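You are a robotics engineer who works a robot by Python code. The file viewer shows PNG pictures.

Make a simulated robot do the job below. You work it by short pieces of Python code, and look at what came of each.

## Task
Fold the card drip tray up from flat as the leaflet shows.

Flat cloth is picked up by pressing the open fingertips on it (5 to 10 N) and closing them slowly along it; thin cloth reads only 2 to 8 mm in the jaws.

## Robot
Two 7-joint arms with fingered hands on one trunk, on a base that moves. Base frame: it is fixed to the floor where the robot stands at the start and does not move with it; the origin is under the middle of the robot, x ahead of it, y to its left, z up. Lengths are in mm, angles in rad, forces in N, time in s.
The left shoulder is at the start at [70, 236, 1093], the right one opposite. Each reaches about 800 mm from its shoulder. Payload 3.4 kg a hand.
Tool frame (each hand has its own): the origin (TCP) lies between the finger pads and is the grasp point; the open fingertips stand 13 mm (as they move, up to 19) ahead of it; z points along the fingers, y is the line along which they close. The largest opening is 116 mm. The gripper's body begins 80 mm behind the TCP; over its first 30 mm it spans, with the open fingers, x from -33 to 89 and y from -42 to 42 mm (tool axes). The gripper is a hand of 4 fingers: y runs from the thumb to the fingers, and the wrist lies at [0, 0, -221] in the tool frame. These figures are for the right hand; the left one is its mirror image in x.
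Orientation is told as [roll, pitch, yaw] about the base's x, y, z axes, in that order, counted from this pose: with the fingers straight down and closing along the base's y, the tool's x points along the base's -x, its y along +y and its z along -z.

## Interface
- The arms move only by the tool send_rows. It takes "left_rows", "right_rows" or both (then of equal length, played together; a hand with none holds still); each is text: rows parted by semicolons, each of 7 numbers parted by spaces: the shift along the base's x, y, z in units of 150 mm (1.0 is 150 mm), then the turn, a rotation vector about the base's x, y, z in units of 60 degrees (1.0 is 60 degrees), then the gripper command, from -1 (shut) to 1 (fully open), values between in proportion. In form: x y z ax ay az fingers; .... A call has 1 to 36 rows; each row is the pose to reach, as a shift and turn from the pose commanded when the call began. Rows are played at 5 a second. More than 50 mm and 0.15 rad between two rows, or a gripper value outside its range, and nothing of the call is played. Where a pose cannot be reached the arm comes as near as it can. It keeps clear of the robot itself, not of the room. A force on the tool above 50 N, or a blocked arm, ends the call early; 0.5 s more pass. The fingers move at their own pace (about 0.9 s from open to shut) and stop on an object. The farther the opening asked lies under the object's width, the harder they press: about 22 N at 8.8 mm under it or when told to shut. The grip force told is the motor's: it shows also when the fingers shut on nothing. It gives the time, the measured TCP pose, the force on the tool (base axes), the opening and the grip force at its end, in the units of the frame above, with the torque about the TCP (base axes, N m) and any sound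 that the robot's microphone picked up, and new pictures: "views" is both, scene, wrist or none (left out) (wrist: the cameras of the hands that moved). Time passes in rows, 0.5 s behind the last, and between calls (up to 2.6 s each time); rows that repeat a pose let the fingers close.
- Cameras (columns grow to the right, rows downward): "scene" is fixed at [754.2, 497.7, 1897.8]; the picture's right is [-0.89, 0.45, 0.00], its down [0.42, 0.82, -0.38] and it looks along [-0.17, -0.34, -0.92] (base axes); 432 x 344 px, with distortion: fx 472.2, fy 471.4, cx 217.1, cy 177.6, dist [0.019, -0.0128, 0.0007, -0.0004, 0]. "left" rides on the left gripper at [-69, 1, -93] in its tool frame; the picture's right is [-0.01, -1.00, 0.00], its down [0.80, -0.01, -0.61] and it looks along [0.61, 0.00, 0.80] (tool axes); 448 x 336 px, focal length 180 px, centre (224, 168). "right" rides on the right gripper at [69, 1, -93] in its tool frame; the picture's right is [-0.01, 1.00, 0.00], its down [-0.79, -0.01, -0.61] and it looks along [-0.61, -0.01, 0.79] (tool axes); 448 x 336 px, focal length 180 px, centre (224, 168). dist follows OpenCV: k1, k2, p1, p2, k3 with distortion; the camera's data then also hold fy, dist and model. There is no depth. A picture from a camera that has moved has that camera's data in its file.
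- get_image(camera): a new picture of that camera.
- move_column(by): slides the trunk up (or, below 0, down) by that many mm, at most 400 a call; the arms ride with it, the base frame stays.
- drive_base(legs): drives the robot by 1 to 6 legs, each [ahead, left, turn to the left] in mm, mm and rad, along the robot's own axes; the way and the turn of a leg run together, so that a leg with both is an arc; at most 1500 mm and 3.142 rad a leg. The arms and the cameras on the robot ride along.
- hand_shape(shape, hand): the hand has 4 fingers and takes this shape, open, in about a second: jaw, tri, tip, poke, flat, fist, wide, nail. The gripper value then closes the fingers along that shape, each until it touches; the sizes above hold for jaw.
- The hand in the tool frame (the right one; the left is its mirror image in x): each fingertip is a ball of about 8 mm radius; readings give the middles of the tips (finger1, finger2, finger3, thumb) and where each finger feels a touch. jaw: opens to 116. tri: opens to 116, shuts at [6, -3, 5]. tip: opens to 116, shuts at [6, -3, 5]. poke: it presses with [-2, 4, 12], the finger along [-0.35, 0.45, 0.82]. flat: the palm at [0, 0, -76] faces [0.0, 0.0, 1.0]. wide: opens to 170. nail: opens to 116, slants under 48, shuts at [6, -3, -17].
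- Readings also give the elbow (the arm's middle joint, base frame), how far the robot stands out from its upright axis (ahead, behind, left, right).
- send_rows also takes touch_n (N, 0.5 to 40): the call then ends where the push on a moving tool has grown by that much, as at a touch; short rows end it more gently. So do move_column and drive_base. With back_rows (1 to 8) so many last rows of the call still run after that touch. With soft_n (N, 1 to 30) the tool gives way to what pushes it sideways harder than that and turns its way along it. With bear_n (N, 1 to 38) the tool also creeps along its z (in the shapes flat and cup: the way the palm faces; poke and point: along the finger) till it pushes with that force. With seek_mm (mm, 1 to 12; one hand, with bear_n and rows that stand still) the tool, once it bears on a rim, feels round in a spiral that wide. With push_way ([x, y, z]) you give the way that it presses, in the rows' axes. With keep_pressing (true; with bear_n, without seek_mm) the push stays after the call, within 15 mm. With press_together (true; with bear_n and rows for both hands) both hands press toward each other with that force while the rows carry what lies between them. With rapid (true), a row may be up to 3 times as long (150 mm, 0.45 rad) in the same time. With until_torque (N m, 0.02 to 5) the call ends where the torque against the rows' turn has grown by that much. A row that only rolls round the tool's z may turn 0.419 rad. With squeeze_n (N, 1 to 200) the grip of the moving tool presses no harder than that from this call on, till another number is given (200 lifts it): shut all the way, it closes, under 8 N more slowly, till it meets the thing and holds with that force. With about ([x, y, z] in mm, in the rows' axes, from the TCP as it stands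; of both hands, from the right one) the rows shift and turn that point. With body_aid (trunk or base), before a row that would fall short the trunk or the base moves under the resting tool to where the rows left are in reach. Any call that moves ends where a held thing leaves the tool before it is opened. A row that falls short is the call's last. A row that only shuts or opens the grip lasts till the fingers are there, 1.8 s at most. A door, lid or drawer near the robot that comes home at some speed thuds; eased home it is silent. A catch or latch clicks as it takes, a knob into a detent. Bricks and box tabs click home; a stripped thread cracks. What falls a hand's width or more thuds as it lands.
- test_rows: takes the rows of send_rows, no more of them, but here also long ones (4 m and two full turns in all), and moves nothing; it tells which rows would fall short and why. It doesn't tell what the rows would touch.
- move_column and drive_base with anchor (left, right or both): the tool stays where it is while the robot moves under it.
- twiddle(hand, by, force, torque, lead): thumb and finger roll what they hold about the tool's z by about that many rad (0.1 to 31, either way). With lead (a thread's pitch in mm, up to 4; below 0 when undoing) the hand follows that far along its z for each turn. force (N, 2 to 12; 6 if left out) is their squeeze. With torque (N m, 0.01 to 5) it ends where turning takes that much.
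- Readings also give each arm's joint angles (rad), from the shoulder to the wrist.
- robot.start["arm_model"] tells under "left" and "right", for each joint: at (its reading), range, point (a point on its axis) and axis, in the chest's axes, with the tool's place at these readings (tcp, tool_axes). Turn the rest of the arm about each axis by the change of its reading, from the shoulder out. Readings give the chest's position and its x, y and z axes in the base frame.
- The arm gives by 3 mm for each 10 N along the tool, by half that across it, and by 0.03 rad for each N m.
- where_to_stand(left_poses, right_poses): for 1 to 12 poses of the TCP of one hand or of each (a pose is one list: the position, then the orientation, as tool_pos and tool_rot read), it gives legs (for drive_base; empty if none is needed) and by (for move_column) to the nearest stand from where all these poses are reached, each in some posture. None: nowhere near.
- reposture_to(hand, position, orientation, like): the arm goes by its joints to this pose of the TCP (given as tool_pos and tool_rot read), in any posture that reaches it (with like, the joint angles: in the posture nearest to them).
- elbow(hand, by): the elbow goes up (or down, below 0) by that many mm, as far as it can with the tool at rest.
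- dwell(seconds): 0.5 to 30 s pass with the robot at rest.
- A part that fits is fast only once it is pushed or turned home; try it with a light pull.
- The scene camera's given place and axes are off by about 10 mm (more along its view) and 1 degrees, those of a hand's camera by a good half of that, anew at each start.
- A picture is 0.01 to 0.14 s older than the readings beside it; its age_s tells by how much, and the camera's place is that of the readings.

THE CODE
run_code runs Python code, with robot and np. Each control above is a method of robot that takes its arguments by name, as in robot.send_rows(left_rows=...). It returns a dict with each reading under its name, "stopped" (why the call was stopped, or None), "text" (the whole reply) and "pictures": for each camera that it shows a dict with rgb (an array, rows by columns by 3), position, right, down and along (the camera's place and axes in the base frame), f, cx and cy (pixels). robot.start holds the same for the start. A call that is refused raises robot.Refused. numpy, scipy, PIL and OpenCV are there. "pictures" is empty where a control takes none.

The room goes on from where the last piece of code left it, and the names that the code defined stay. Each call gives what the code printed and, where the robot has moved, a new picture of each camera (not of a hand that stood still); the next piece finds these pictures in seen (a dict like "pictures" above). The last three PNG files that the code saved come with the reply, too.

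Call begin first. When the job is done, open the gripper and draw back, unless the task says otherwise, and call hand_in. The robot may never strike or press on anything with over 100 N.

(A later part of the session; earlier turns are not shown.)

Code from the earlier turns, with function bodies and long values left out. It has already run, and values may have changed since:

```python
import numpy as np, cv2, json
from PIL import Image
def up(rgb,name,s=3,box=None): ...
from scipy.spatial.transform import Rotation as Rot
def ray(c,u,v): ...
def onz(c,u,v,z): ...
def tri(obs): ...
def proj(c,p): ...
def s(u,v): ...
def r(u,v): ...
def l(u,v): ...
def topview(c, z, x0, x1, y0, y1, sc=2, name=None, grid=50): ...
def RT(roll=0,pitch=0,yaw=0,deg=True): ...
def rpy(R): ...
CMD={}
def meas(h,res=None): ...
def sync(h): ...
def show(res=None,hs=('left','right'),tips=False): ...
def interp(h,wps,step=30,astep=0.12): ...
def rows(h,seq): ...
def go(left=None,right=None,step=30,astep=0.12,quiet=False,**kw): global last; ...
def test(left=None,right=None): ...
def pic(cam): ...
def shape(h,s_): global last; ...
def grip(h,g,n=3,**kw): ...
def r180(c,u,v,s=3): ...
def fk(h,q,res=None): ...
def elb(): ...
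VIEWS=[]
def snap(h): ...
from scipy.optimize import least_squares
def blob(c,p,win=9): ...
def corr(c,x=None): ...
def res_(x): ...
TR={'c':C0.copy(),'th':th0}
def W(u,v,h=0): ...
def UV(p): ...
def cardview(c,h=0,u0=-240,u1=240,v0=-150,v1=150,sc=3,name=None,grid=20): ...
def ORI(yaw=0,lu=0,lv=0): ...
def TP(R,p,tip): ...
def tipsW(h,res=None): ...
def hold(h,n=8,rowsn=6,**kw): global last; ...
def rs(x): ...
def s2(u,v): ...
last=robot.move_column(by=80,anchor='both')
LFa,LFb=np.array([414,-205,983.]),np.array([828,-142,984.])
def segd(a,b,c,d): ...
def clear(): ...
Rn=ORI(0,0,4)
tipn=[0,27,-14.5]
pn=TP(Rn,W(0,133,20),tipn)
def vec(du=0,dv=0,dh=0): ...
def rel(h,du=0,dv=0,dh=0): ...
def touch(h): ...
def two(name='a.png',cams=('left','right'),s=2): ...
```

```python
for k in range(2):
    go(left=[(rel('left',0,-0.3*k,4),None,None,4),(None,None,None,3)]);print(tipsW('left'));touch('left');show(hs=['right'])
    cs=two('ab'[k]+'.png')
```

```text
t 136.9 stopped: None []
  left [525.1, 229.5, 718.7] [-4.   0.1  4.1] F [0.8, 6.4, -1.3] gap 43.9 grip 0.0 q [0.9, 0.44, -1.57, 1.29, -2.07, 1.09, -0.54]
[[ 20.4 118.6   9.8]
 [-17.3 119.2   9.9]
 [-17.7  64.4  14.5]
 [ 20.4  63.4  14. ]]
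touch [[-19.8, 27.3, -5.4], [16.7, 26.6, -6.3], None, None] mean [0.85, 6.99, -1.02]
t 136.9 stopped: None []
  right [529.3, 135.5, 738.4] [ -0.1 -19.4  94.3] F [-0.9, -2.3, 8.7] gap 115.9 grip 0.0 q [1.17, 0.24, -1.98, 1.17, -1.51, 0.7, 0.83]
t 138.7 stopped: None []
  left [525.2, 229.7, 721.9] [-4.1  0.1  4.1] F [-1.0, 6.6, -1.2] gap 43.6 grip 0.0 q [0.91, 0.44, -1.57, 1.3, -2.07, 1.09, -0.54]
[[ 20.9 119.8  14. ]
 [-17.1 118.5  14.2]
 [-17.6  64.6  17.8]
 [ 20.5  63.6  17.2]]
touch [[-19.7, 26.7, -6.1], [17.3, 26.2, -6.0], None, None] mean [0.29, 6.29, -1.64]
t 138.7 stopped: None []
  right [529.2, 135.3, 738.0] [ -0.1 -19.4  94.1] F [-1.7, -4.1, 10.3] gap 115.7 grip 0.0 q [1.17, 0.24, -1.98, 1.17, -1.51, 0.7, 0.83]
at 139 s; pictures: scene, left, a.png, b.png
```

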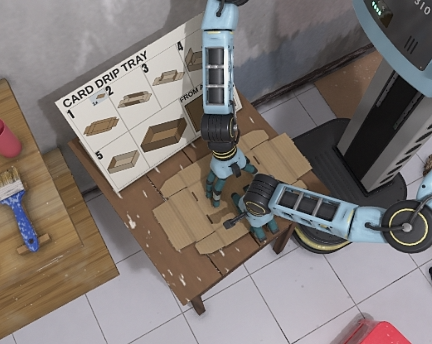

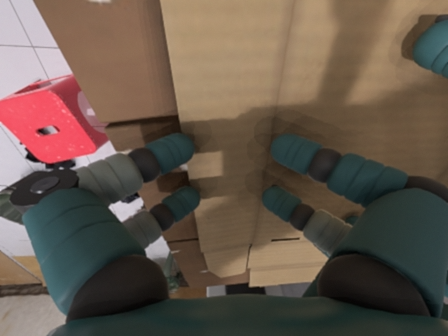

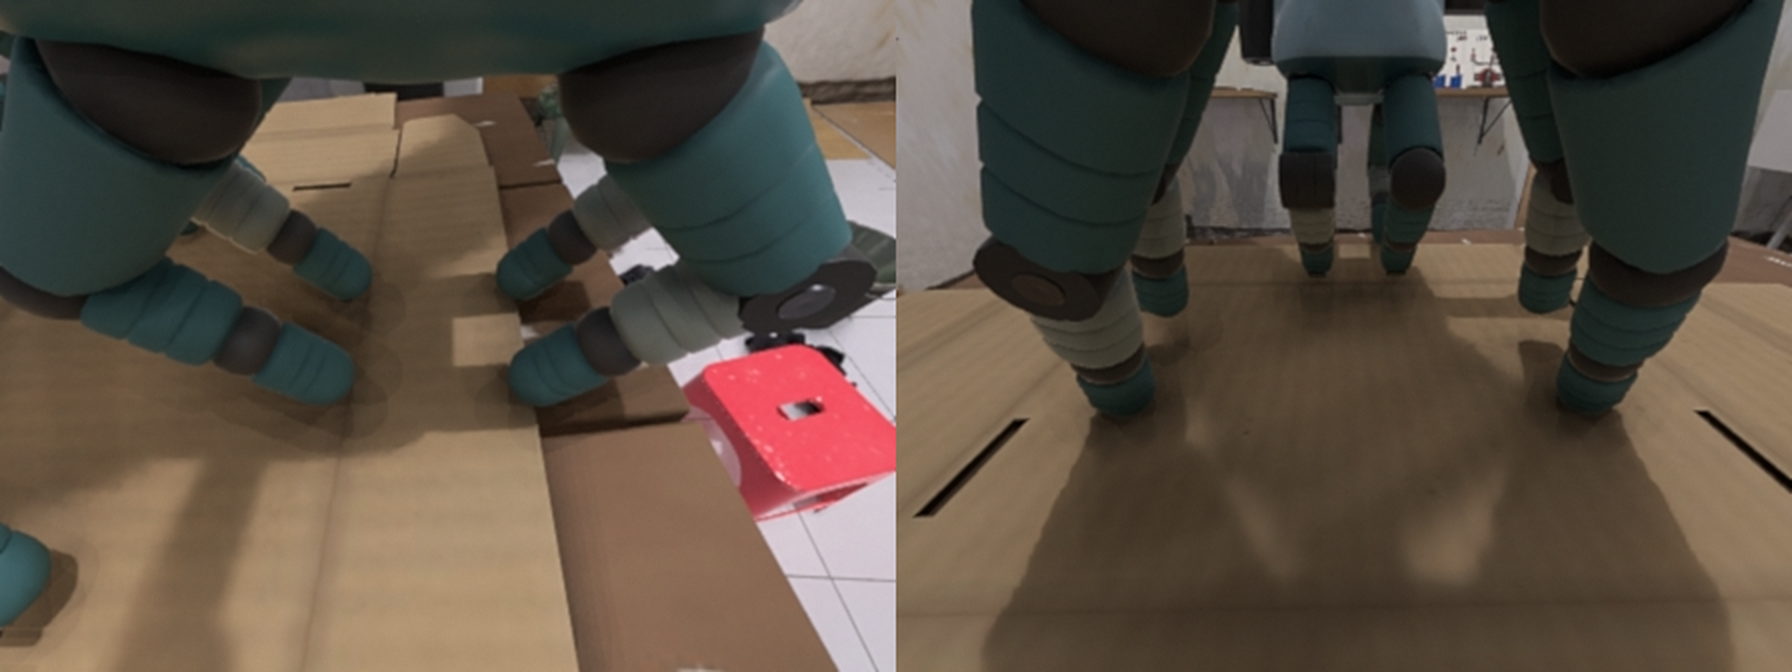

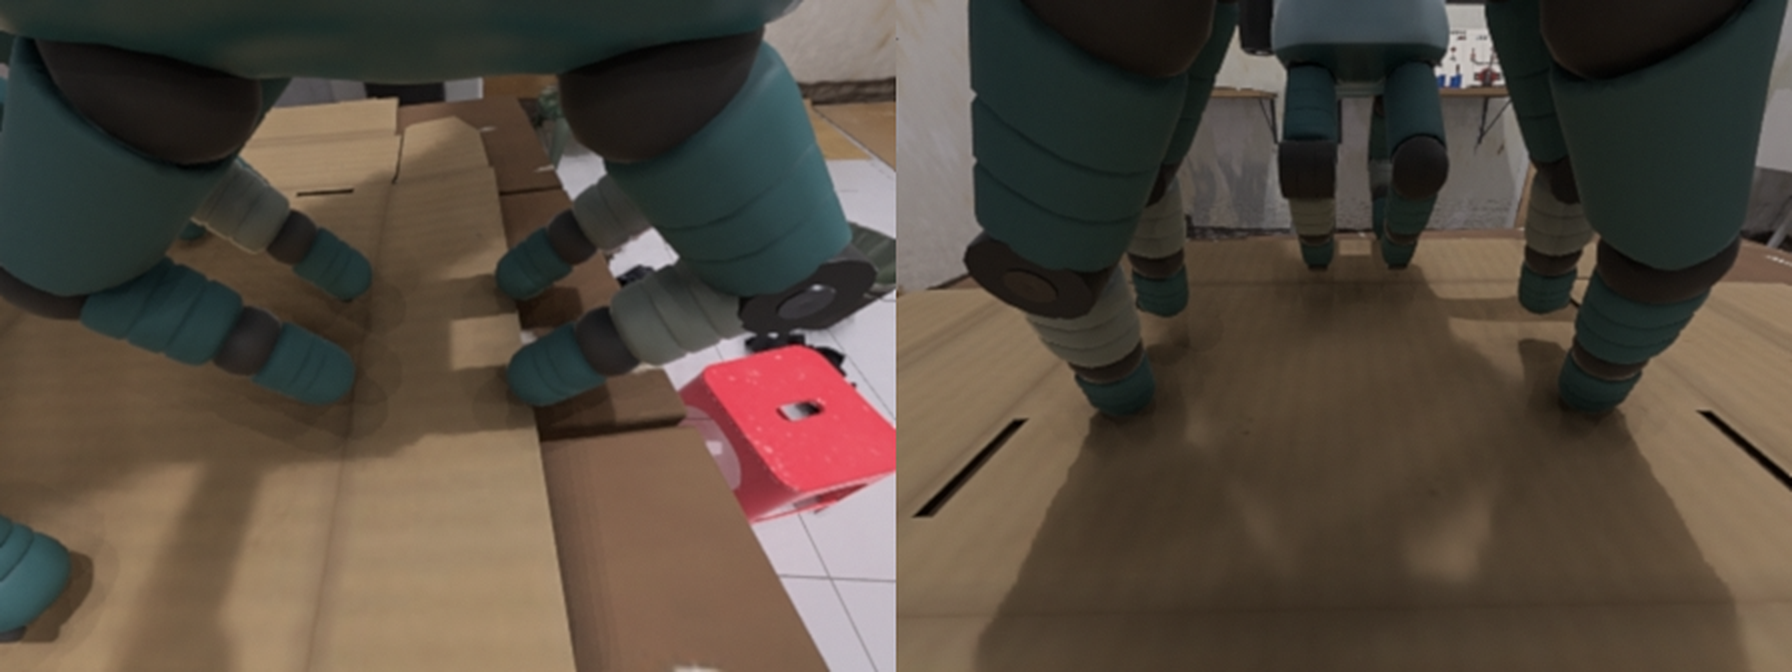

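```python
def nailpos(h,tip):
    p,R=meas(h);return UV(p+R@np.array(tip,float))
def arc_side(h,sg,tip,angs,n=5,r=50,hinge=68.0):
    for a1 in angs:
        sync(h);q=nailpos(h,tip);a0=np.arctan2(q[2]+0.7,sg*q[1]-hinge);rr=np.hypot(q[2]+0.7,sg*q[1]-hinge)
        a1=np.radians(a1);am=(a0+a1)/2
        wp=[(rel(h,0,sg*rr*(np.cos(a)-np.cos(a0)),rr*(np.sin(a)-np.sin(a0))),None) for a in np.linspace(a0,a1,6)[1:]]
        go(**{h:wp+[(None,None,None,1)]},bear_n=n,push_way=list(map(float,vec(0,-sg*np.cos(am),-np.sin(am)))),quiet=True)
        q=nailpos(h,tip);print('ang %.0f r %.1f'%(np.degrees(np.arctan2(q[2]+.7,sg*q[1]-hinge)),np.hypot(q[2]+.7,sg*q[1]-hinge)),'F',last[h+'_contact_force'],'touch',last.get(h+'_touch'),last['stopped'])
        if last['stopped'] or not last.get(h+'_touch') : break
    sync(h)
arc_side('left',1,[0,26.5,-6],[18,28,38,48])
show();cs=two('a.png')
```

```text
ang 22 r 38.6 F [0.9, -1.3, 0.2] touch None None
t 140.5 stopped: None []
  left [526.1, 216.2, 730.8] [-4.1  0.   4. ] F [0.9, -1.3, 0.2] gap 43.3 grip 0.0 q [0.92, 0.42, -1.57, 1.31, -2.07, 1.12, -0.51]
  right [529.8, 135.1, 738.3] [  0.1 -19.6  94.1] F [0.9, -1.1, 9.4] gap 116.1 grip 0.0 q [1.17, 0.23, -1.97, 1.17, -1.51, 0.7, 0.82]
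at 140 s; pictures: scene, left, a.png
```

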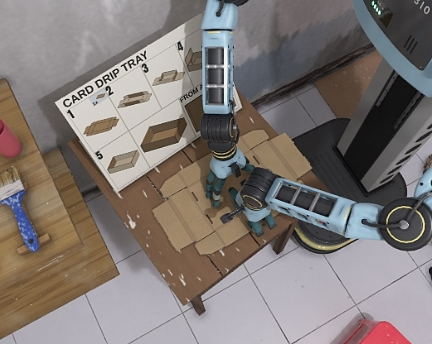

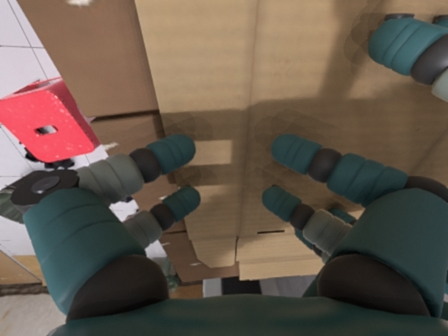

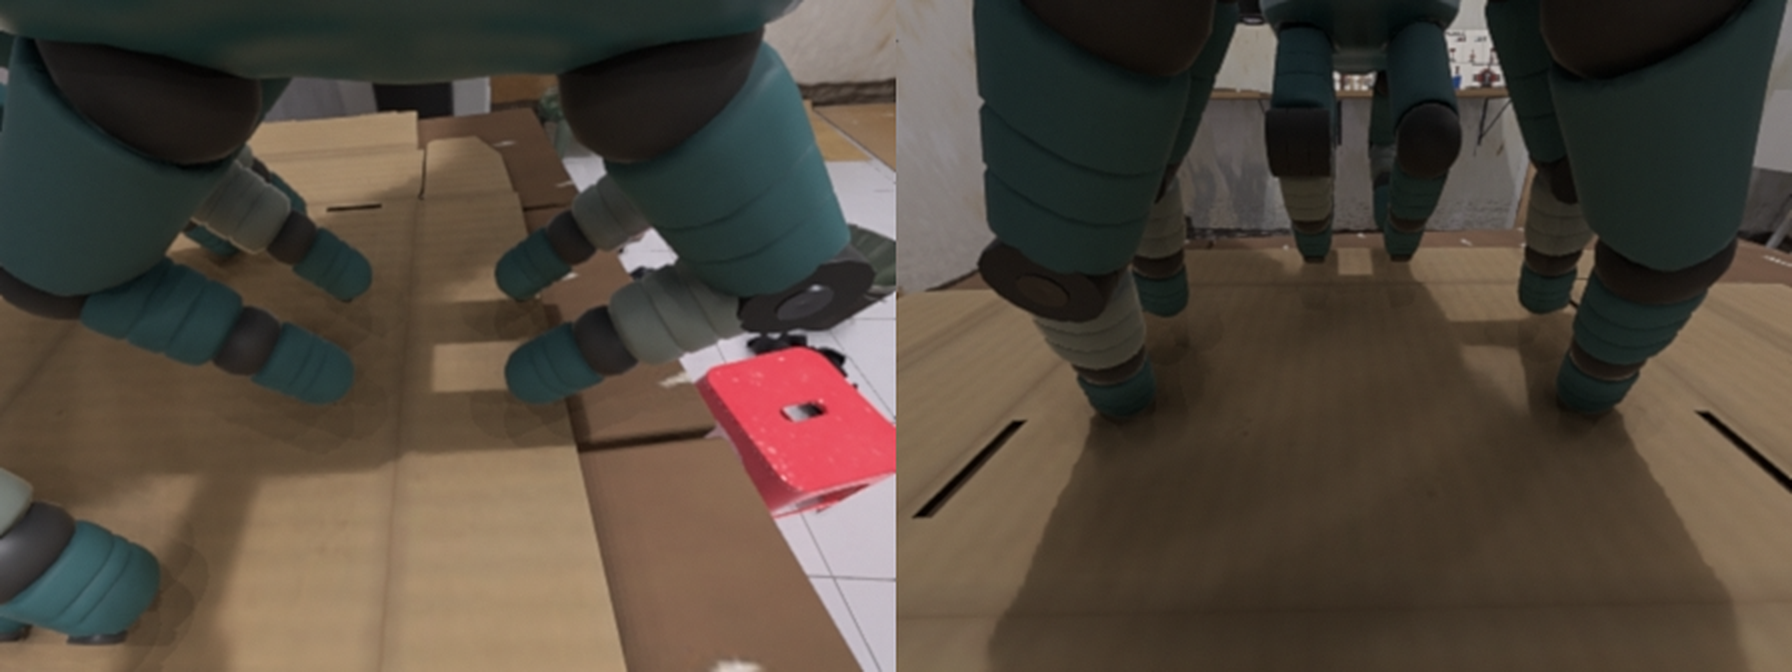

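```python
go(left=[(rel('left',0,20,40),None),([520,400,860],ORI(0,0,10))],quiet=True)
shape('left','jaw')
SLUV=[(-95.7,-36.2),(-95.7,36.2),(95.7,-36.2),(95.7,36.2)]
def locate(cs,win=10,upd=True):
    ob=[]
    for c in cs:
        cc=corr(c)
        for j,(u,v) in enumerate(SLUV):
            b=blob(cc,W(u,v,0.5),win if c['cam']!='scene' else min(win,5))
            if b: ob.append((cc,j,b))
    old=dict(c=TR['c'].copy(),th=TR['th'])
    def rs(x):
        TR['c']=np.array([x[0],x[1],721.]);TR['th']=x[2]
        o=[]
        for cc,j,b in ob:
            p=W(*SLUV[j],0.5);o+=list((onz(cc,*b,721.5)-p)[:2]*(0.5 if cc['cam']=='scene' else 1))
        return np.array(o+[(x[0]-old['c'][0])*.02,(x[1]-old['c'][1])*.02,(x[2]-old['th'])*.05])
    f=least_squares(rs,[old['c'][0],old['c'][1],old['th']],loss='soft_l1');rs(f.x)
    print('card',f.x,'was',old['c'][:2],'%.1f'%old['th'],[(cc['cam'][0],j) for cc,j,b in ob],'res',f.fun[:-3])
    if not upd: TR.update(old)
# table's left edge
cL=corr(VIEWS[6]);cardview(cL,h=-1.5,v0=60,v1=220,name='a.png')
go(right=[(rel('right',0,0,15),None),(W(0,0,60),ORI(90))],quiet=True)
locate([snap('right'),snap('scene')]);clear()
```

```text
jaw [[-19.3, 63.7, 4.7], [19.1, 64.2, 5.1], [19.1, -64.1, 5.1], [-19.0, -64.2, 5.5]] 113.3
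card [529.5 139.    3.8] was [530.4 139.4] 4.2 [('r', 0), ('r', 1), ('r', 2), ('r', 3), ('s', 0), ('s', 1), ('s', 2), ('s', 3)] res [-1.5 -2.  -1.8  7.6  0.7 -0.7 -0.2  2.   0.6  0.3  0.5 -0.5  1.3 -0.4  1.2 -0.4]
right arm axis to leaflet top: 214
at 145 s; pictures: scene, right, left, a.png
```

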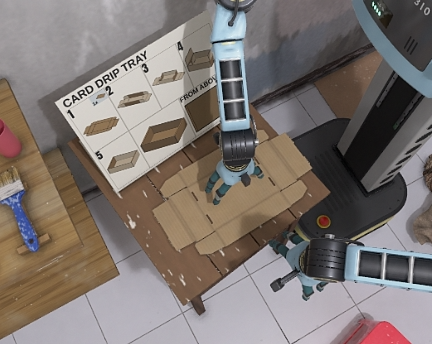

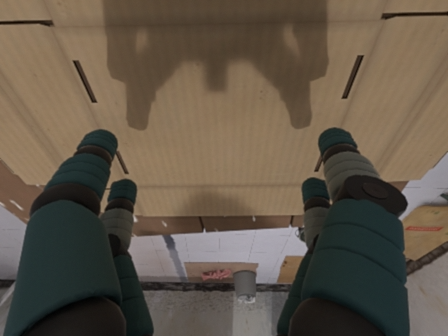

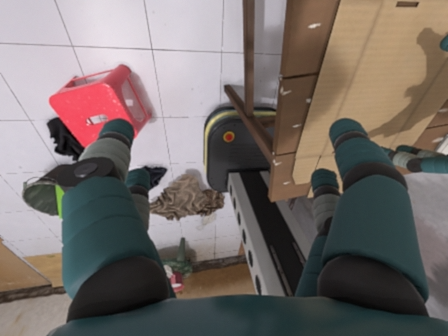

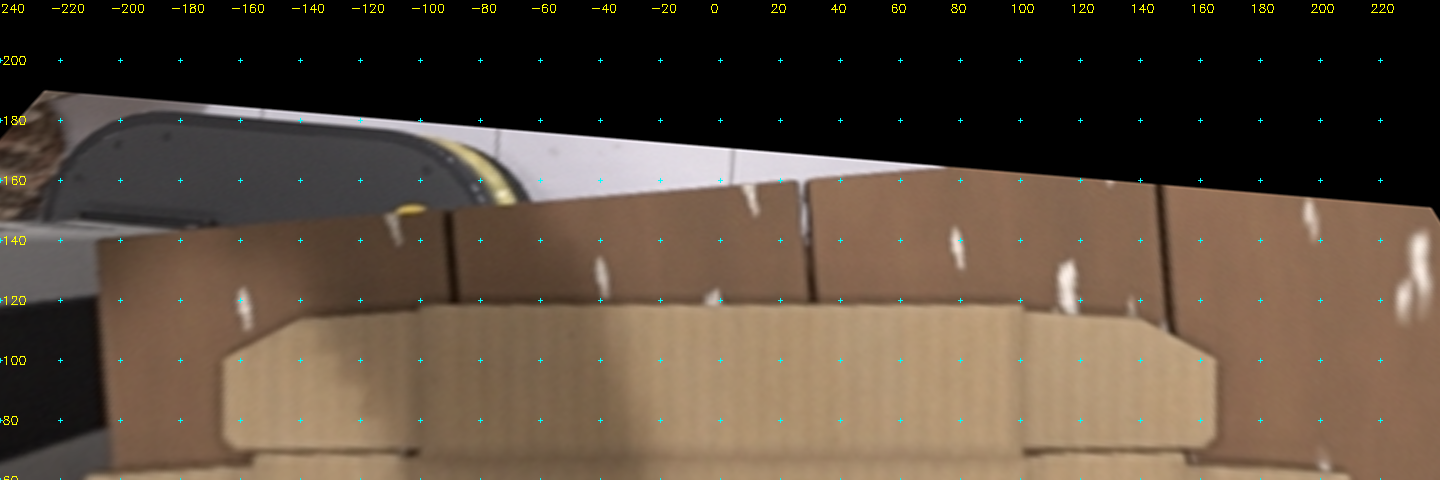

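```python
TE=np.array([518.7,297.0]);TA=9.2
def T(a,b):  # a along the table's left edge, b inward from it
    t=np.radians(TA);return np.array([TE[0]+a*np.cos(t)+b*np.sin(t),TE[1]+a*np.sin(t)-b*np.cos(t),721.])
PARKR=(np.array([400,-10,900.]),RT(0,0,95))
def press(h,n=6,k=6):
    go(**{h:[(None,None,None,k)]},bear_n=n,push_way=[0,0,-1],quiet=True);sync(h);print('press',last[h+'_contact_force'],tipsW(h)[:,2])
def drag(h,c_new,dth,n=6,step=8,astep=0.07):
    sync(h);p,R=CMD[h];c=TR['c'].copy();c_new=np.array([c_new[0],c_new[1],c[2]])
    N=int(max(np.linalg.norm(c_new-c)/step,abs(np.radians(dth))/astep,3))+1
    wp=[]
    for i in range(1,N+1):
        t=i/N;Rz=Rot.from_euler('z',dth*t,degrees=True).as_matrix()
        wp.append((c+(c_new-c)*t+Rz@(p-c),Rz@R))
    go(**{h:wp},bear_n=n,push_way=[0,0,-1]);sync(h)
    p2,R2=CMD[h];d=Rot.from_matrix(R2@R.T).as_euler('xyz',degrees=True)[2]
    d+=360*round((dth-d)/360)
    Rz=Rot.from_euler('z',d,degrees=True).as_matrix()
    cn=p2+Rz@(c-p);TR['c']=np.array([cn[0],cn[1],721.]);TR['th']+=d;print('predicted',TR)
go(right=[(W(0,-20,130),None),PARKR],quiet=True)
go(left=[(W(0,100,130),ORI(90)),(W(0,0,60),ORI(90))],quiet=True)
locate([snap('left'),snap('scene')])
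go(left=[(W(0,0,17),ORI(90))],quiet=True);press('left',6)
drag('left',T(-15,80),TA-TR['th'])
go(left=[(rel('left',0,0,10),None),(W(0,20,110),None)],quiet=True)
locate([snap('left'),snap('scene')]);print(T(-15,80))
```

```text
card [531.5 137.    3.6] was [529.5 139. ] 3.8 [('l', 0), ('l', 1), ('l', 2), ('l', 3), ('s', 1), ('s', 2), ('s', 3)] res [ 0.   1.2  0.  -2.   0.1 -0.4 -0.1 -0.4 -0.5  0.5  0.4  0.8  0.1  0.8]
press [0.3, 0.1, 3.4] [6.  6.  6.3 6.5]
t 158.2 stopped: None []
  left [517.0, 216.8, 733.7] [ 0.   0.3 99.2] F [1.7, -2.3, 6.7] gap 116.2 grip 0.0 q [0.82, 0.39, -1.45, 1.31, -2.22, 1.24, 1.16]
predicted {'c': array([516.6, 214.3, 721. ]), 'th': np.float64(9.189290814124835)}
card [518.5 209.    8.3] was [516.6 214.3] 9.2 [('l', 0), ('l', 1), ('l', 2), ('l', 3), ('s', 1), ('s', 2), ('s', 3)] res [-0.3 -0.7  0.  -0.1 -0.1  0.2  0.3 -0.4 -1.1  5.1  0.3  0.4  0.6  0.2]
[516.7 215.6 721. ]
at 160 s; pictures: scene, right, left
```

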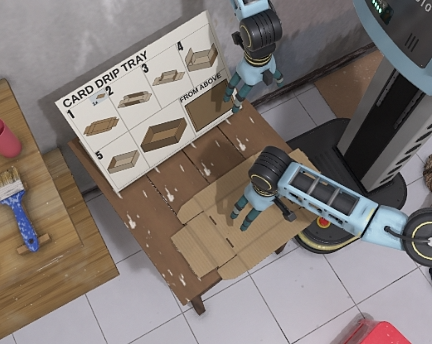

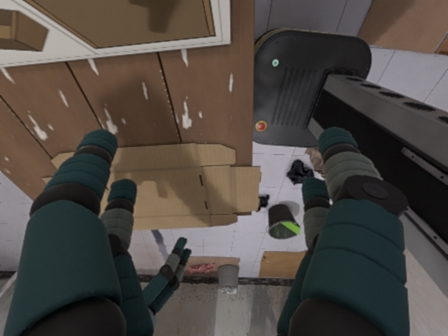

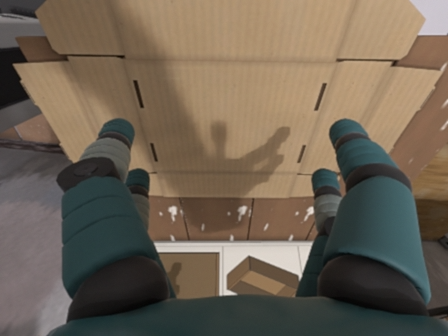

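```python
def right_hold(u=0,v=-5,n=15,yaw=90,lean=-20):
    Rh=ORI(yaw,0,lean);ph=TP(Rh,W(u,v,6),[19,0,5])
    go(right=[(ph+[0,0,80],Rh),(ph+[0,0,3],Rh)],quiet=True);hold('right',n,8);clear()
def wallpose(al,lean,r=42,off=9.5,u=0,yaw=90,hinge=68.5):
    a=np.radians(al);R=ORI(yaw,0,lean)
    p=W(u,hinge+r*np.cos(a)+off*np.sin(a),-0.7+r*np.sin(a)-off*np.cos(a))
    return TP(R,p,[19,0,5]),R
p0,Rw=wallpose(-18,60)
test(left=[(p0+vec(0,50,0),Rw),(p0,Rw),wallpose(60,40),wallpose(130,15)])
go(left=[(W(0,200,100),ORI(90,0,30)),(p0+vec(0,60,0),Rw)]);elb()
right_hold()
go(left=[(p0,Rw)],step=10);print(tipsW('left'))
cs=two('a.png')
```

```text
left hand would fall short: row 1 (row 1: the arm is stretched; short by 6.0 mm and 0.035 rad; another posture of the arm reaches the last pose; with body_aid the robot looks for a place from which the rows are in reach)
left fingertips at the last pose, as now bent (base frame): [[440.0, 285.0, 745.0], [445.0, 248.0, 755.0], [577.0, 268.0, 755.0], [571.0, 303.0, 745.0]]
t 162.7 stopped: None []
  left [490.0, 389.5, 688.9] [-0.1 57.6 98.1] F [-0.4, 0.0, 0.3] gap 116.2 grip 0.0 q [0.52, 0.5, -0.94, 0.3, -0.83, 1.3, -0.82]
elbows [286.9, 476.1, 1037.2] [358.0, -277.0, 1261.1] chest [79.1, 129.8, 1246.4]
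t 167.7 stopped: None []
  right [515.7, 219.5, 738.3] [ -0.2 -19.7  98.3] F [1.0, -0.5, 15.9] gap 115.8 grip 0.0 q [1.07, -0.04, -1.91, 0.88, -1.51, 0.77, 0.75]
[[-69.   -5.9   7. ]
 [-67.9  29.9  19.3]
 [ 64.7  30.   19.3]
 [ 64.8  -5.2   6.4]]
right arm axis to leaflet top: 188
t 169.5 stopped: None []
  left [498.4, 330.2, 689.7] [ 0.  57.6 98.3] F [0.0, 1.7, -1.2] gap 116.2 grip 0.0 q [0.44, 0.56, -0.96, 0.66, -0.85, 1.09, -0.65]
[[-68.2 129.1 -49.4]
 [-67.9 108.5 -18.1]
 [ 64.  107.6 -17.7]
 [ 63.5 129.2 -48.9]]
at 170 s; pictures: scene, right, left, a.png
```

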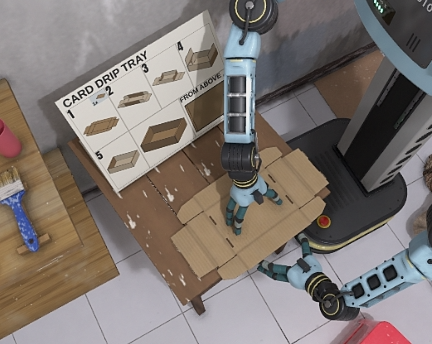

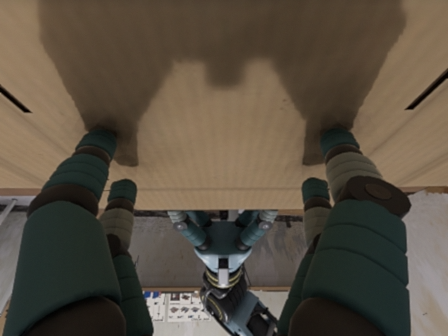

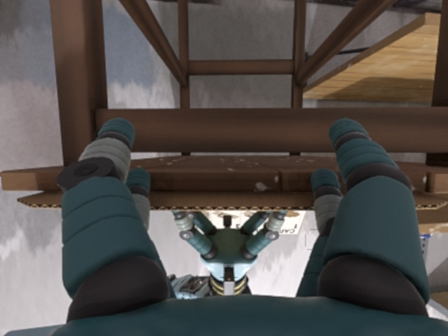

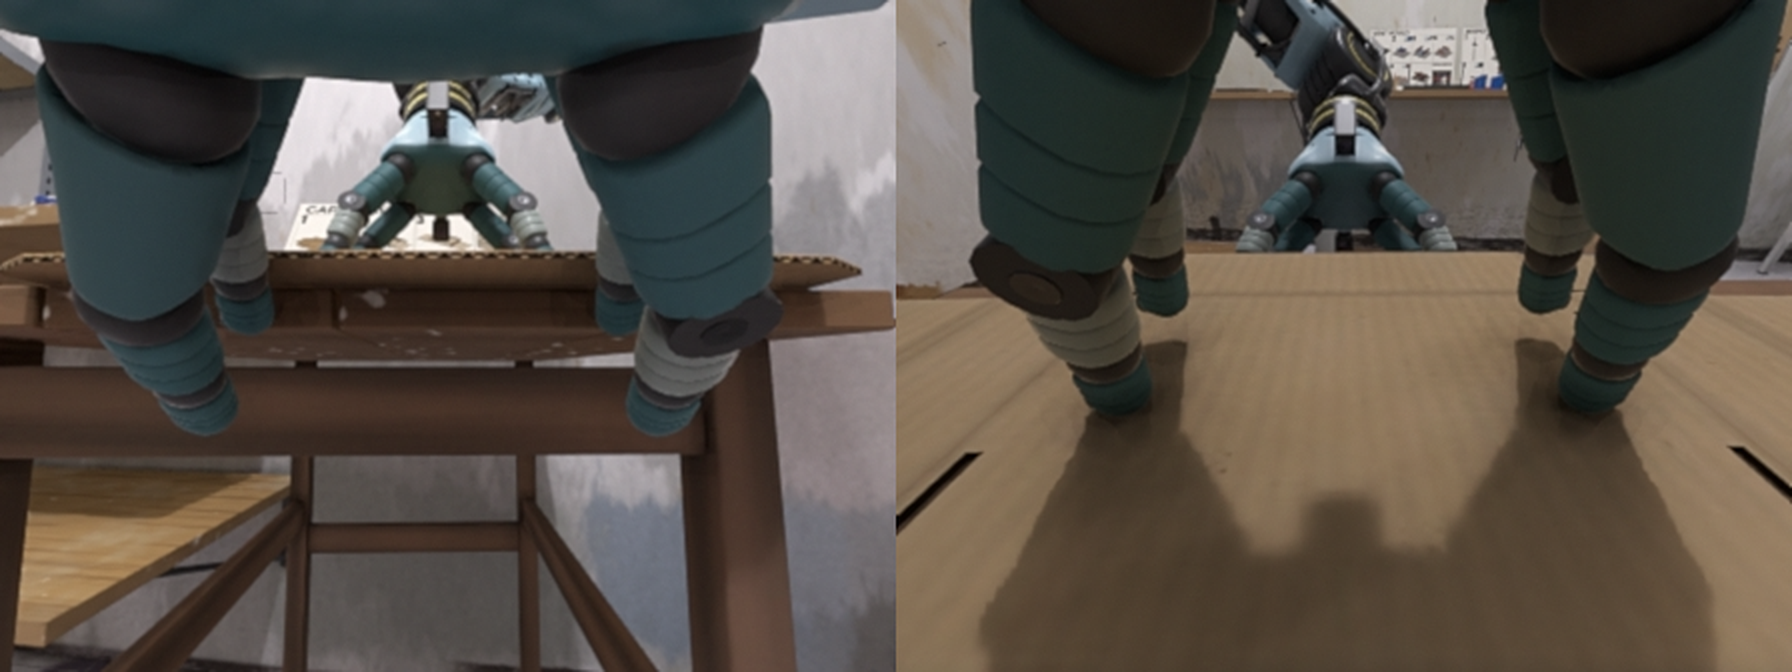

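```python
sync('left')
def lean_of(al): return np.interp(al,[0,45,90,135,160],[58,48,32,18,10])
def stage(a0,a1,still=4,**kw):
    n=int(abs(a1-a0)/5)
    go(left=[wallpose(a,lean_of(a),**kw) for a in np.linspace(a0,a1,n+1)[1:]]+[(None,None,None,still)],quiet=True)
    print(a1,'F',last.get('left_mean force'),'R',last.get('right_mean force'),last['right_tool_pos'],last['stopped'],last.get('left_touch'));print('  ',tipsW('left')[1:3].ravel())
for a0,a1 in((-15,0),(0,15),(15,30),(30,45),(45,60)): stage(a0,a1)
cs=two('a.png')
```

```text
0 F [-0.72, 0.96, -2.13] R [-1.79, 0.6, 16.06] [515.8, 219.6, 738.4] None [None, [26.0, 61.5, -9.9], [25.8, -60.7, -11.0], None]
   [-66.  111.4 -10.2  67.1 109.6  -9.6]
15 F [-0.1, 0.7, -4.8] R [-1.88, -1.81, 14.54] [515.8, 219.8, 738.4] None [None, [24.9, 62.0, -8.6], [24.9, -63.0, -8.6], None]
   [-64.3 110.    0.3  67.3 109.8   0.5]
30 F [0.12, 0.87, -5.2] R [-1.44, -1.04, 15.6] [515.6, 221.3, 739.0] None [None, [25.0, 63.2, -6.1], [24.9, -62.4, -7.1], None]
   [-63.4 109.1  11.1  68.2 108.9  11.3]
45 F [0.53, 0.9, -5.64] R [-0.49, -0.95, 16.36] [517.3, 219.0, 738.5] None [None, [25.1, 64.1, -4.0], [25.2, -64.1, -3.4], None]
   [-63.7 104.6  20.7  67.8 105.1  20.9]
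60 F [-0.4, 2.78, -5.4] R [-0.36, -0.48, 15.24] [517.8, 218.9, 738.9] None [None, [24.3, 67.2, 5.4], [25.2, -64.9, 2.4], None]
   [-63.5  99.   29.9  68.6  98.4  30. ]
at 179 s; pictures: scene, left, a.png
```

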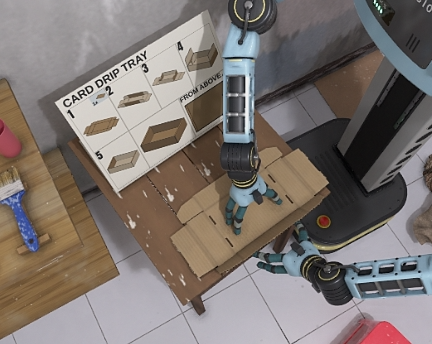

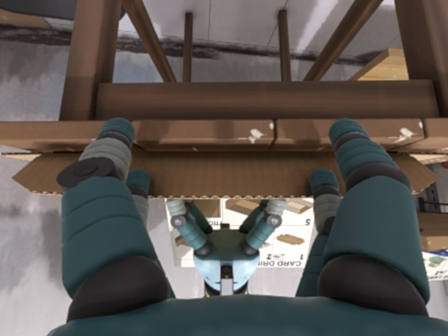

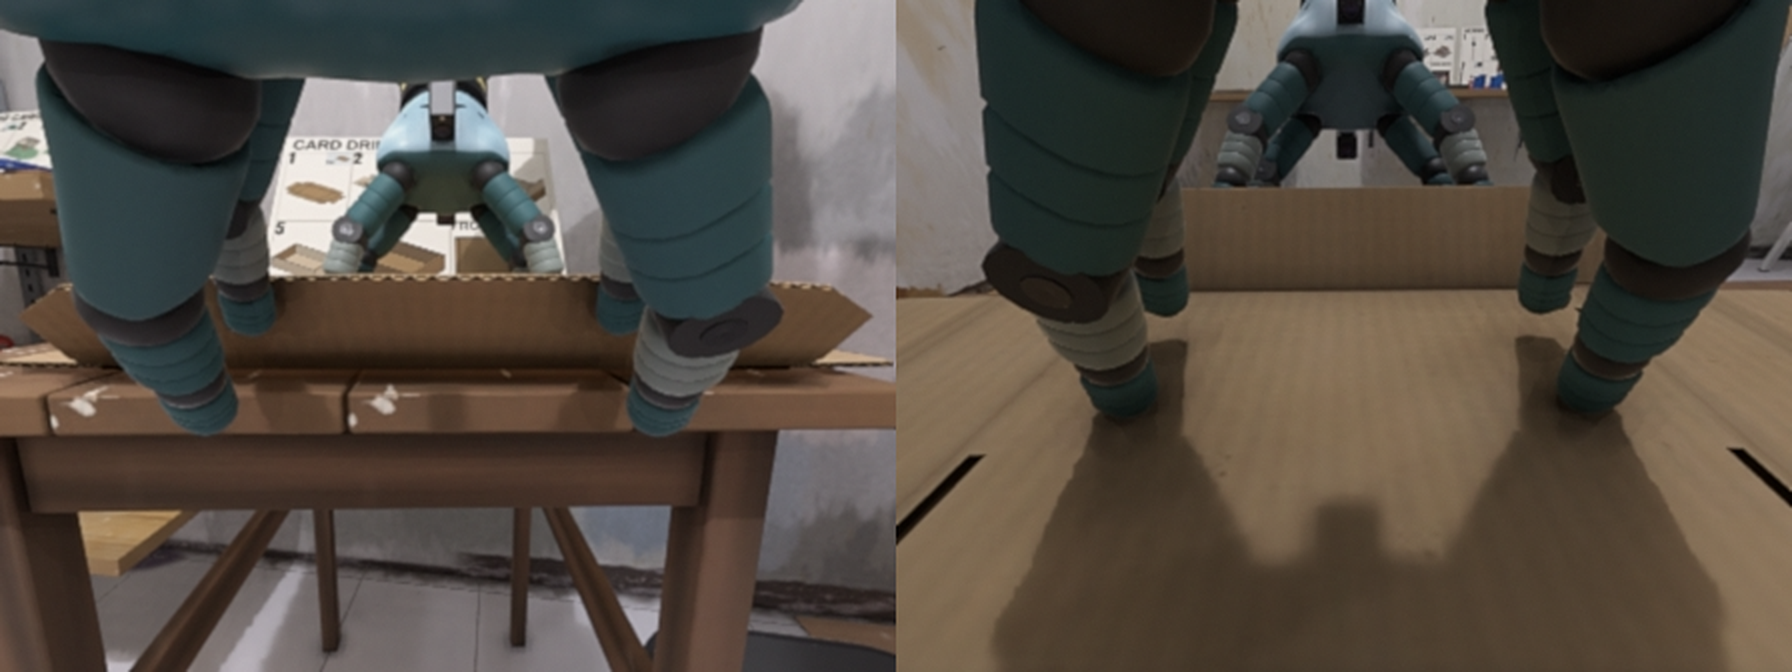

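```python
for a0,a1 in((60,75),(75,90),(90,105)): stage(a0,a1)
cs=two('a.png')
def model(al_l=0,al_r=0,ears=(0,0,0,0),ends=(0,0),strips=(0,0),flaps=(0,0)):
    # polylines in card frame; ears: (near-left, far-left, near-right, far-right); ends: (near, far)
    Ls=[np.array([[-102.5,-68.5,0],[102.5,-68.5,0],[102.5,68.5,0],[-102.5,68.5,0],[-102.5,-68.5,0]])]
    for u,v in SLUV: Ls.append(np.array([[u,v-14,0],[u,v+14,0]]))
    for sg,al,es in((1,al_l,ears[:2]),(-1,al_r,ears[2:])):
        a=np.radians(al);e=np.array([0,sg*np.cos(a),np.sin(a)]);n=np.array([0,-sg*np.sin(a),np.cos(a)]);o=np.array([0,sg*68.5,0]);U=np.array([1.,0,0])
        Ls.append(np.array([o-100*U,o-100*U+50*e,o+100*U+50*e,o+100*U]))
        for su,b in zip((-1,1),es):
            b=np.radians(b);d=su*U*np.cos(b)+n*np.sin(b)
            Ls.append(np.array([o+su*100*U+x*d+y*e for x,y in((0,3),(60,3),(64,7),(64,32.5),(38,45.5),(0,48))]))
    for su,g,s1,s2_ in zip((-1,1),ends,strips,flaps):
        V=np.array([0,1.,0]);p=np.array([su*102.5,0,0]);ang=0
        for da,ln,w0,w1 in((g,50.5,70,70),(s1,7.5,66.5,66),(s2_,48,66,62.5)):
            ang+=np.radians(da);q=p+ln*np.array([su*np.cos(ang),0,np.sin(ang)])
            Ls.append(np.array([p+w0*V,q+w1*V,q-w1*V,p-w0*V]));p=q
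    return Ls
def overlay(c,Ls,s=3,col=(0,255,0),box=None):
    cc=corr(c);im=np.ascontiguousarray(np.array(Image.fromarray(np.asarray(c['rgb']).astype(np.uint8)).resize((c['rgb'].shape[1]*s,c['rgb'].shape[0]*s),Image.LANCZOS)))
    for l_ in Ls:
        for a,b in zip(l_[:-1],l_[1:]):
            n=max(2,int(np.linalg.norm(b-a)/4))
            P_=np.array([W(*(a+(b-a)*t)) for t in np.linspace(0,1,n)])
            ok=((P_-cc['position'])@cc['along'])>15
            for (x,y),k in zip(proj(cc,P_),ok):
                if k and abs(x)<3000 and abs(y)<3000: cv2.circle(im,(int(round((x+.5)*s)),int(round((y+.5)*s))),1,col,-1)
    if box: im=im[box[1]*s:box[3]*s,box[0]*s:box[2]*s]
    return im
def save(im,name): Image.fromarray(np.ascontiguousarray(im)).save(name)
go(left=[wallpose(80,35),(rel('left',0,50,20),ORI(90,0,20)),(W(40,110,110),ORI(0,0,15))],quiet=True)
cl=snap('left');save(overlay(cl,model(85)),'b.png')
save(overlay(snap('right'),model(85)),'c.png')
```

```text
75 F [-0.66, 3.93, -5.41] R [-0.46, -1.48, 14.84] [517.8, 218.7, 738.1] None [None, [24.2, 69.6, 8.2], [24.7, -66.5, 5.6], None]
   [-62.3  89.7  37.7  69.1  90.3  37.4]
90 F [-0.82, 4.5, -3.05] R [-0.1, -2.44, 14.6] [517.3, 218.8, 739.7] None [None, [23.7, 69.0, 7.7], [24.2, -68.7, 9.3], None]
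   [-64.   80.3  41.2  67.7  79.1  41.4]
105 F [-1.1, 4.81, -0.88] R [0.97, -3.0, 13.75] [517.5, 219.0, 739.4] None [None, [23.2, 71.8, 9.9], [24.5, -70.2, 8.5], None]
   [-65.7  69.1  43.5  67.8  68.6  45.3]
at 189 s; pictures: scene, left, a.png, b.png, c.png
```

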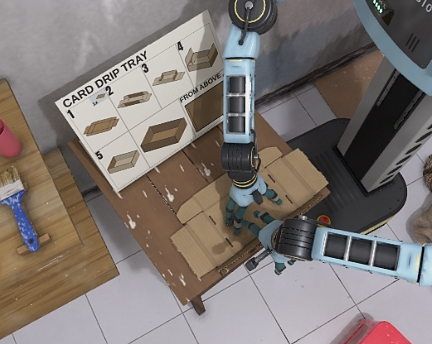

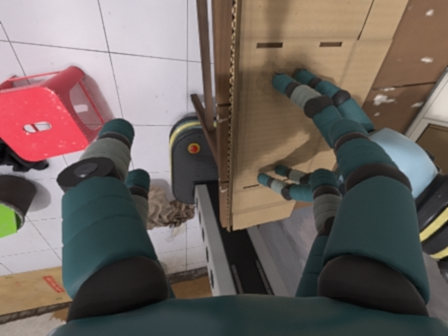

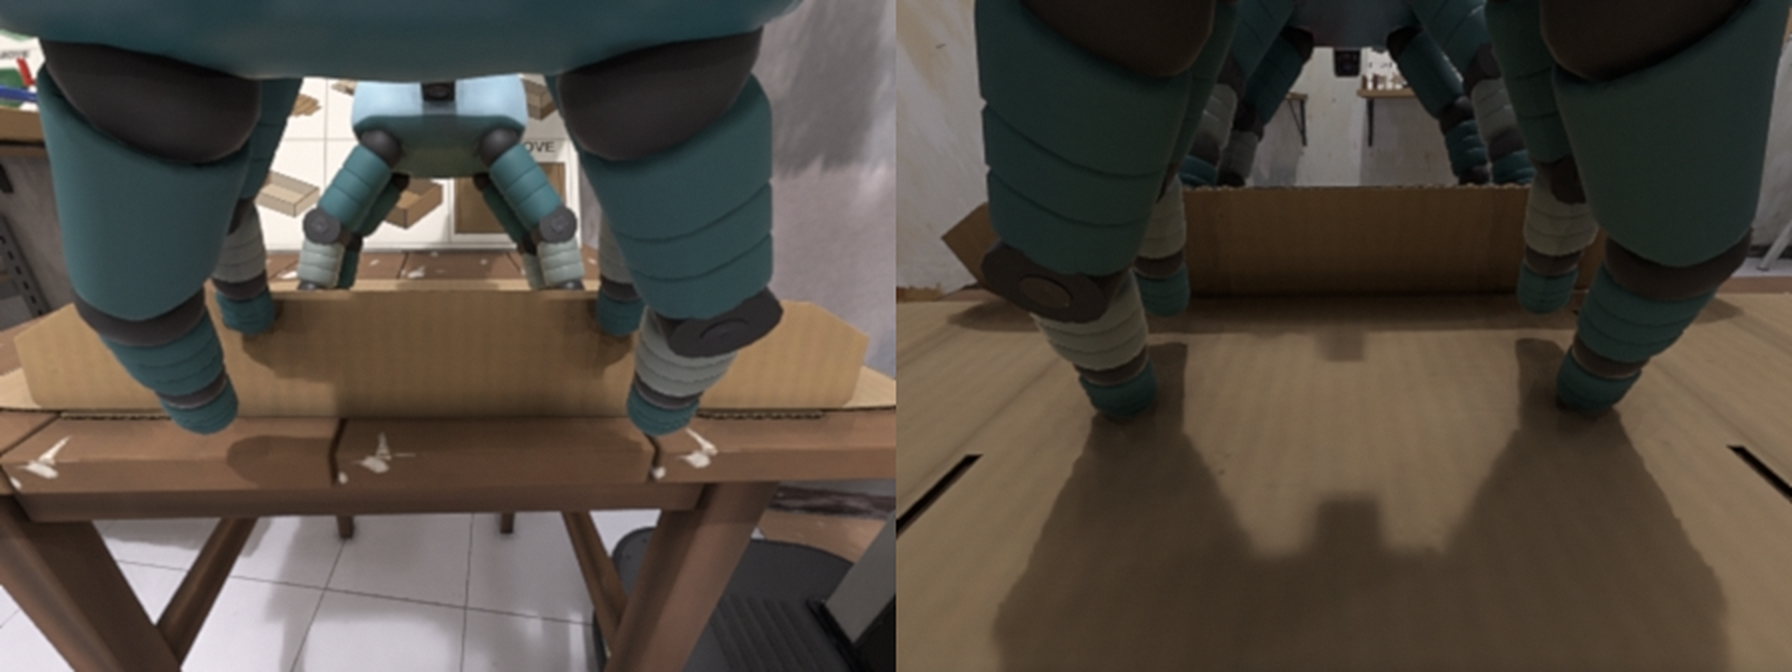

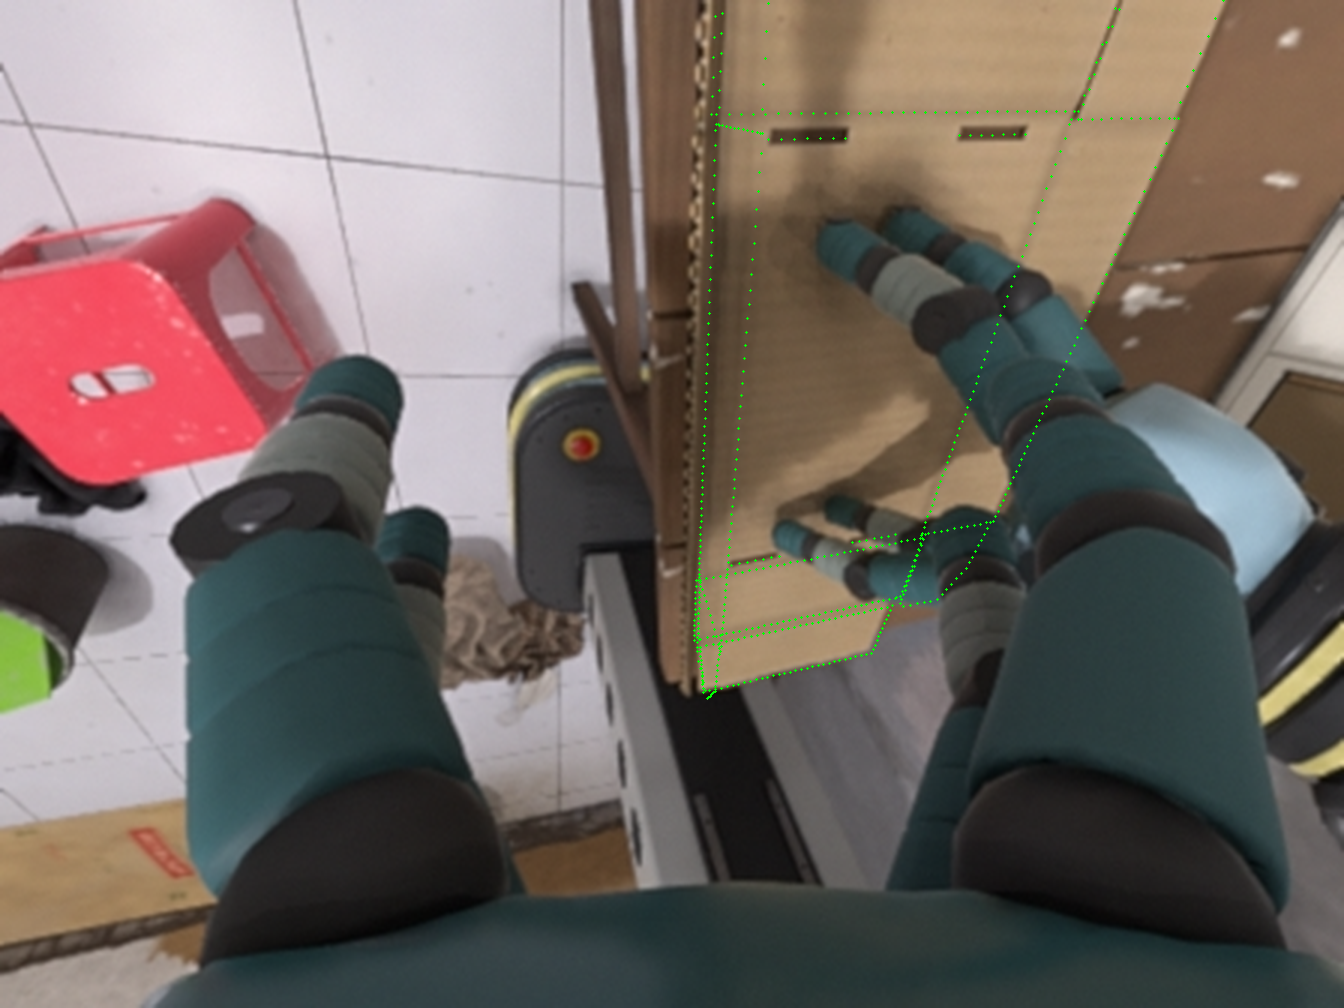

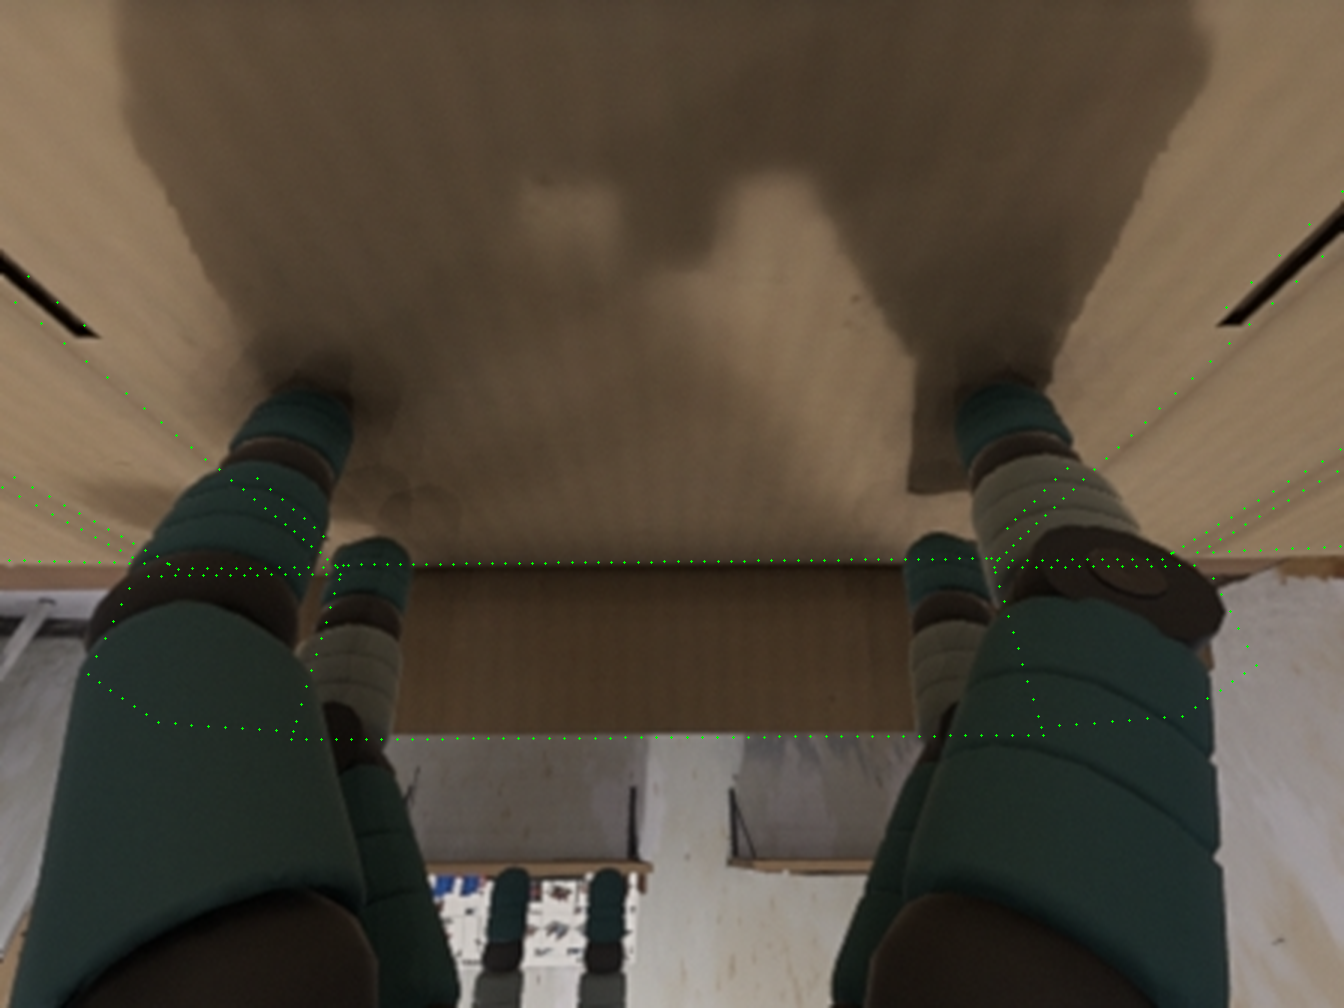

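```python
def wall_ang(c,u,v,sg=1,s=3):
    cc=corr(c);o,d=ray(cc,u/s-.5,v/s-.5);o2=UV(o);d2=UV(o+d)-o2
    # intersect with cylinder about the crease
    oy=np.array([sg*o2[1]-68.5,o2[2]+0.7]);dy=np.array([sg*d2[1],d2[2]])
    A=dy@dy;B=2*oy@dy;Cc=oy@oy-50**2;t=(-B-np.sqrt(max(B*B-4*A*Cc,0)))/(2*A);q=oy+t*dy
    return np.degrees(np.arctan2(q[1],q[0]))
print(wall_ang(cl,700,100),wall_ang(cl,692,350))
sync('left')
go(left=[(W(0,140,90),ORI(90,0,25)),wallpose(62,35)],quiet=True)
stage(62,118,still=5)
go(left=[wallpose(100,28),wallpose(80,35),(rel('left',0,70,30),ORI(90,0,20)),(W(40,110,110),ORI(0,0,15))],quiet=True)
cl=snap('left');locate([cl,snap('scene')]);save(overlay(cl,model(90)),'b.png')
```

```text
67.50918808789316 66.7028832714543
118 F [-2.07, 3.78, 0.88] R [1.31, -0.51, 14.54] [517.4, 219.3, 739.3] None [None, [23.9, 69.8, 9.1], [23.3, -70.8, 10.0], None]
   [-65.4  61.4  42.8  67.4  60.4  41.4]
card [517.5 210.2   7.8] was [518.5 209. ] 8.3 [('l', 1), ('l', 2), ('l', 3), ('s', 0), ('s', 1), ('s', 2), ('s', 3)] res [-0.   1.  -0.8  1.4 -0.8 -0.3  0.6 -0.7  0.6 -0.9  1.2 -0.5  1.4 -1.3]
at 201 s; pictures: scene, b.png
```

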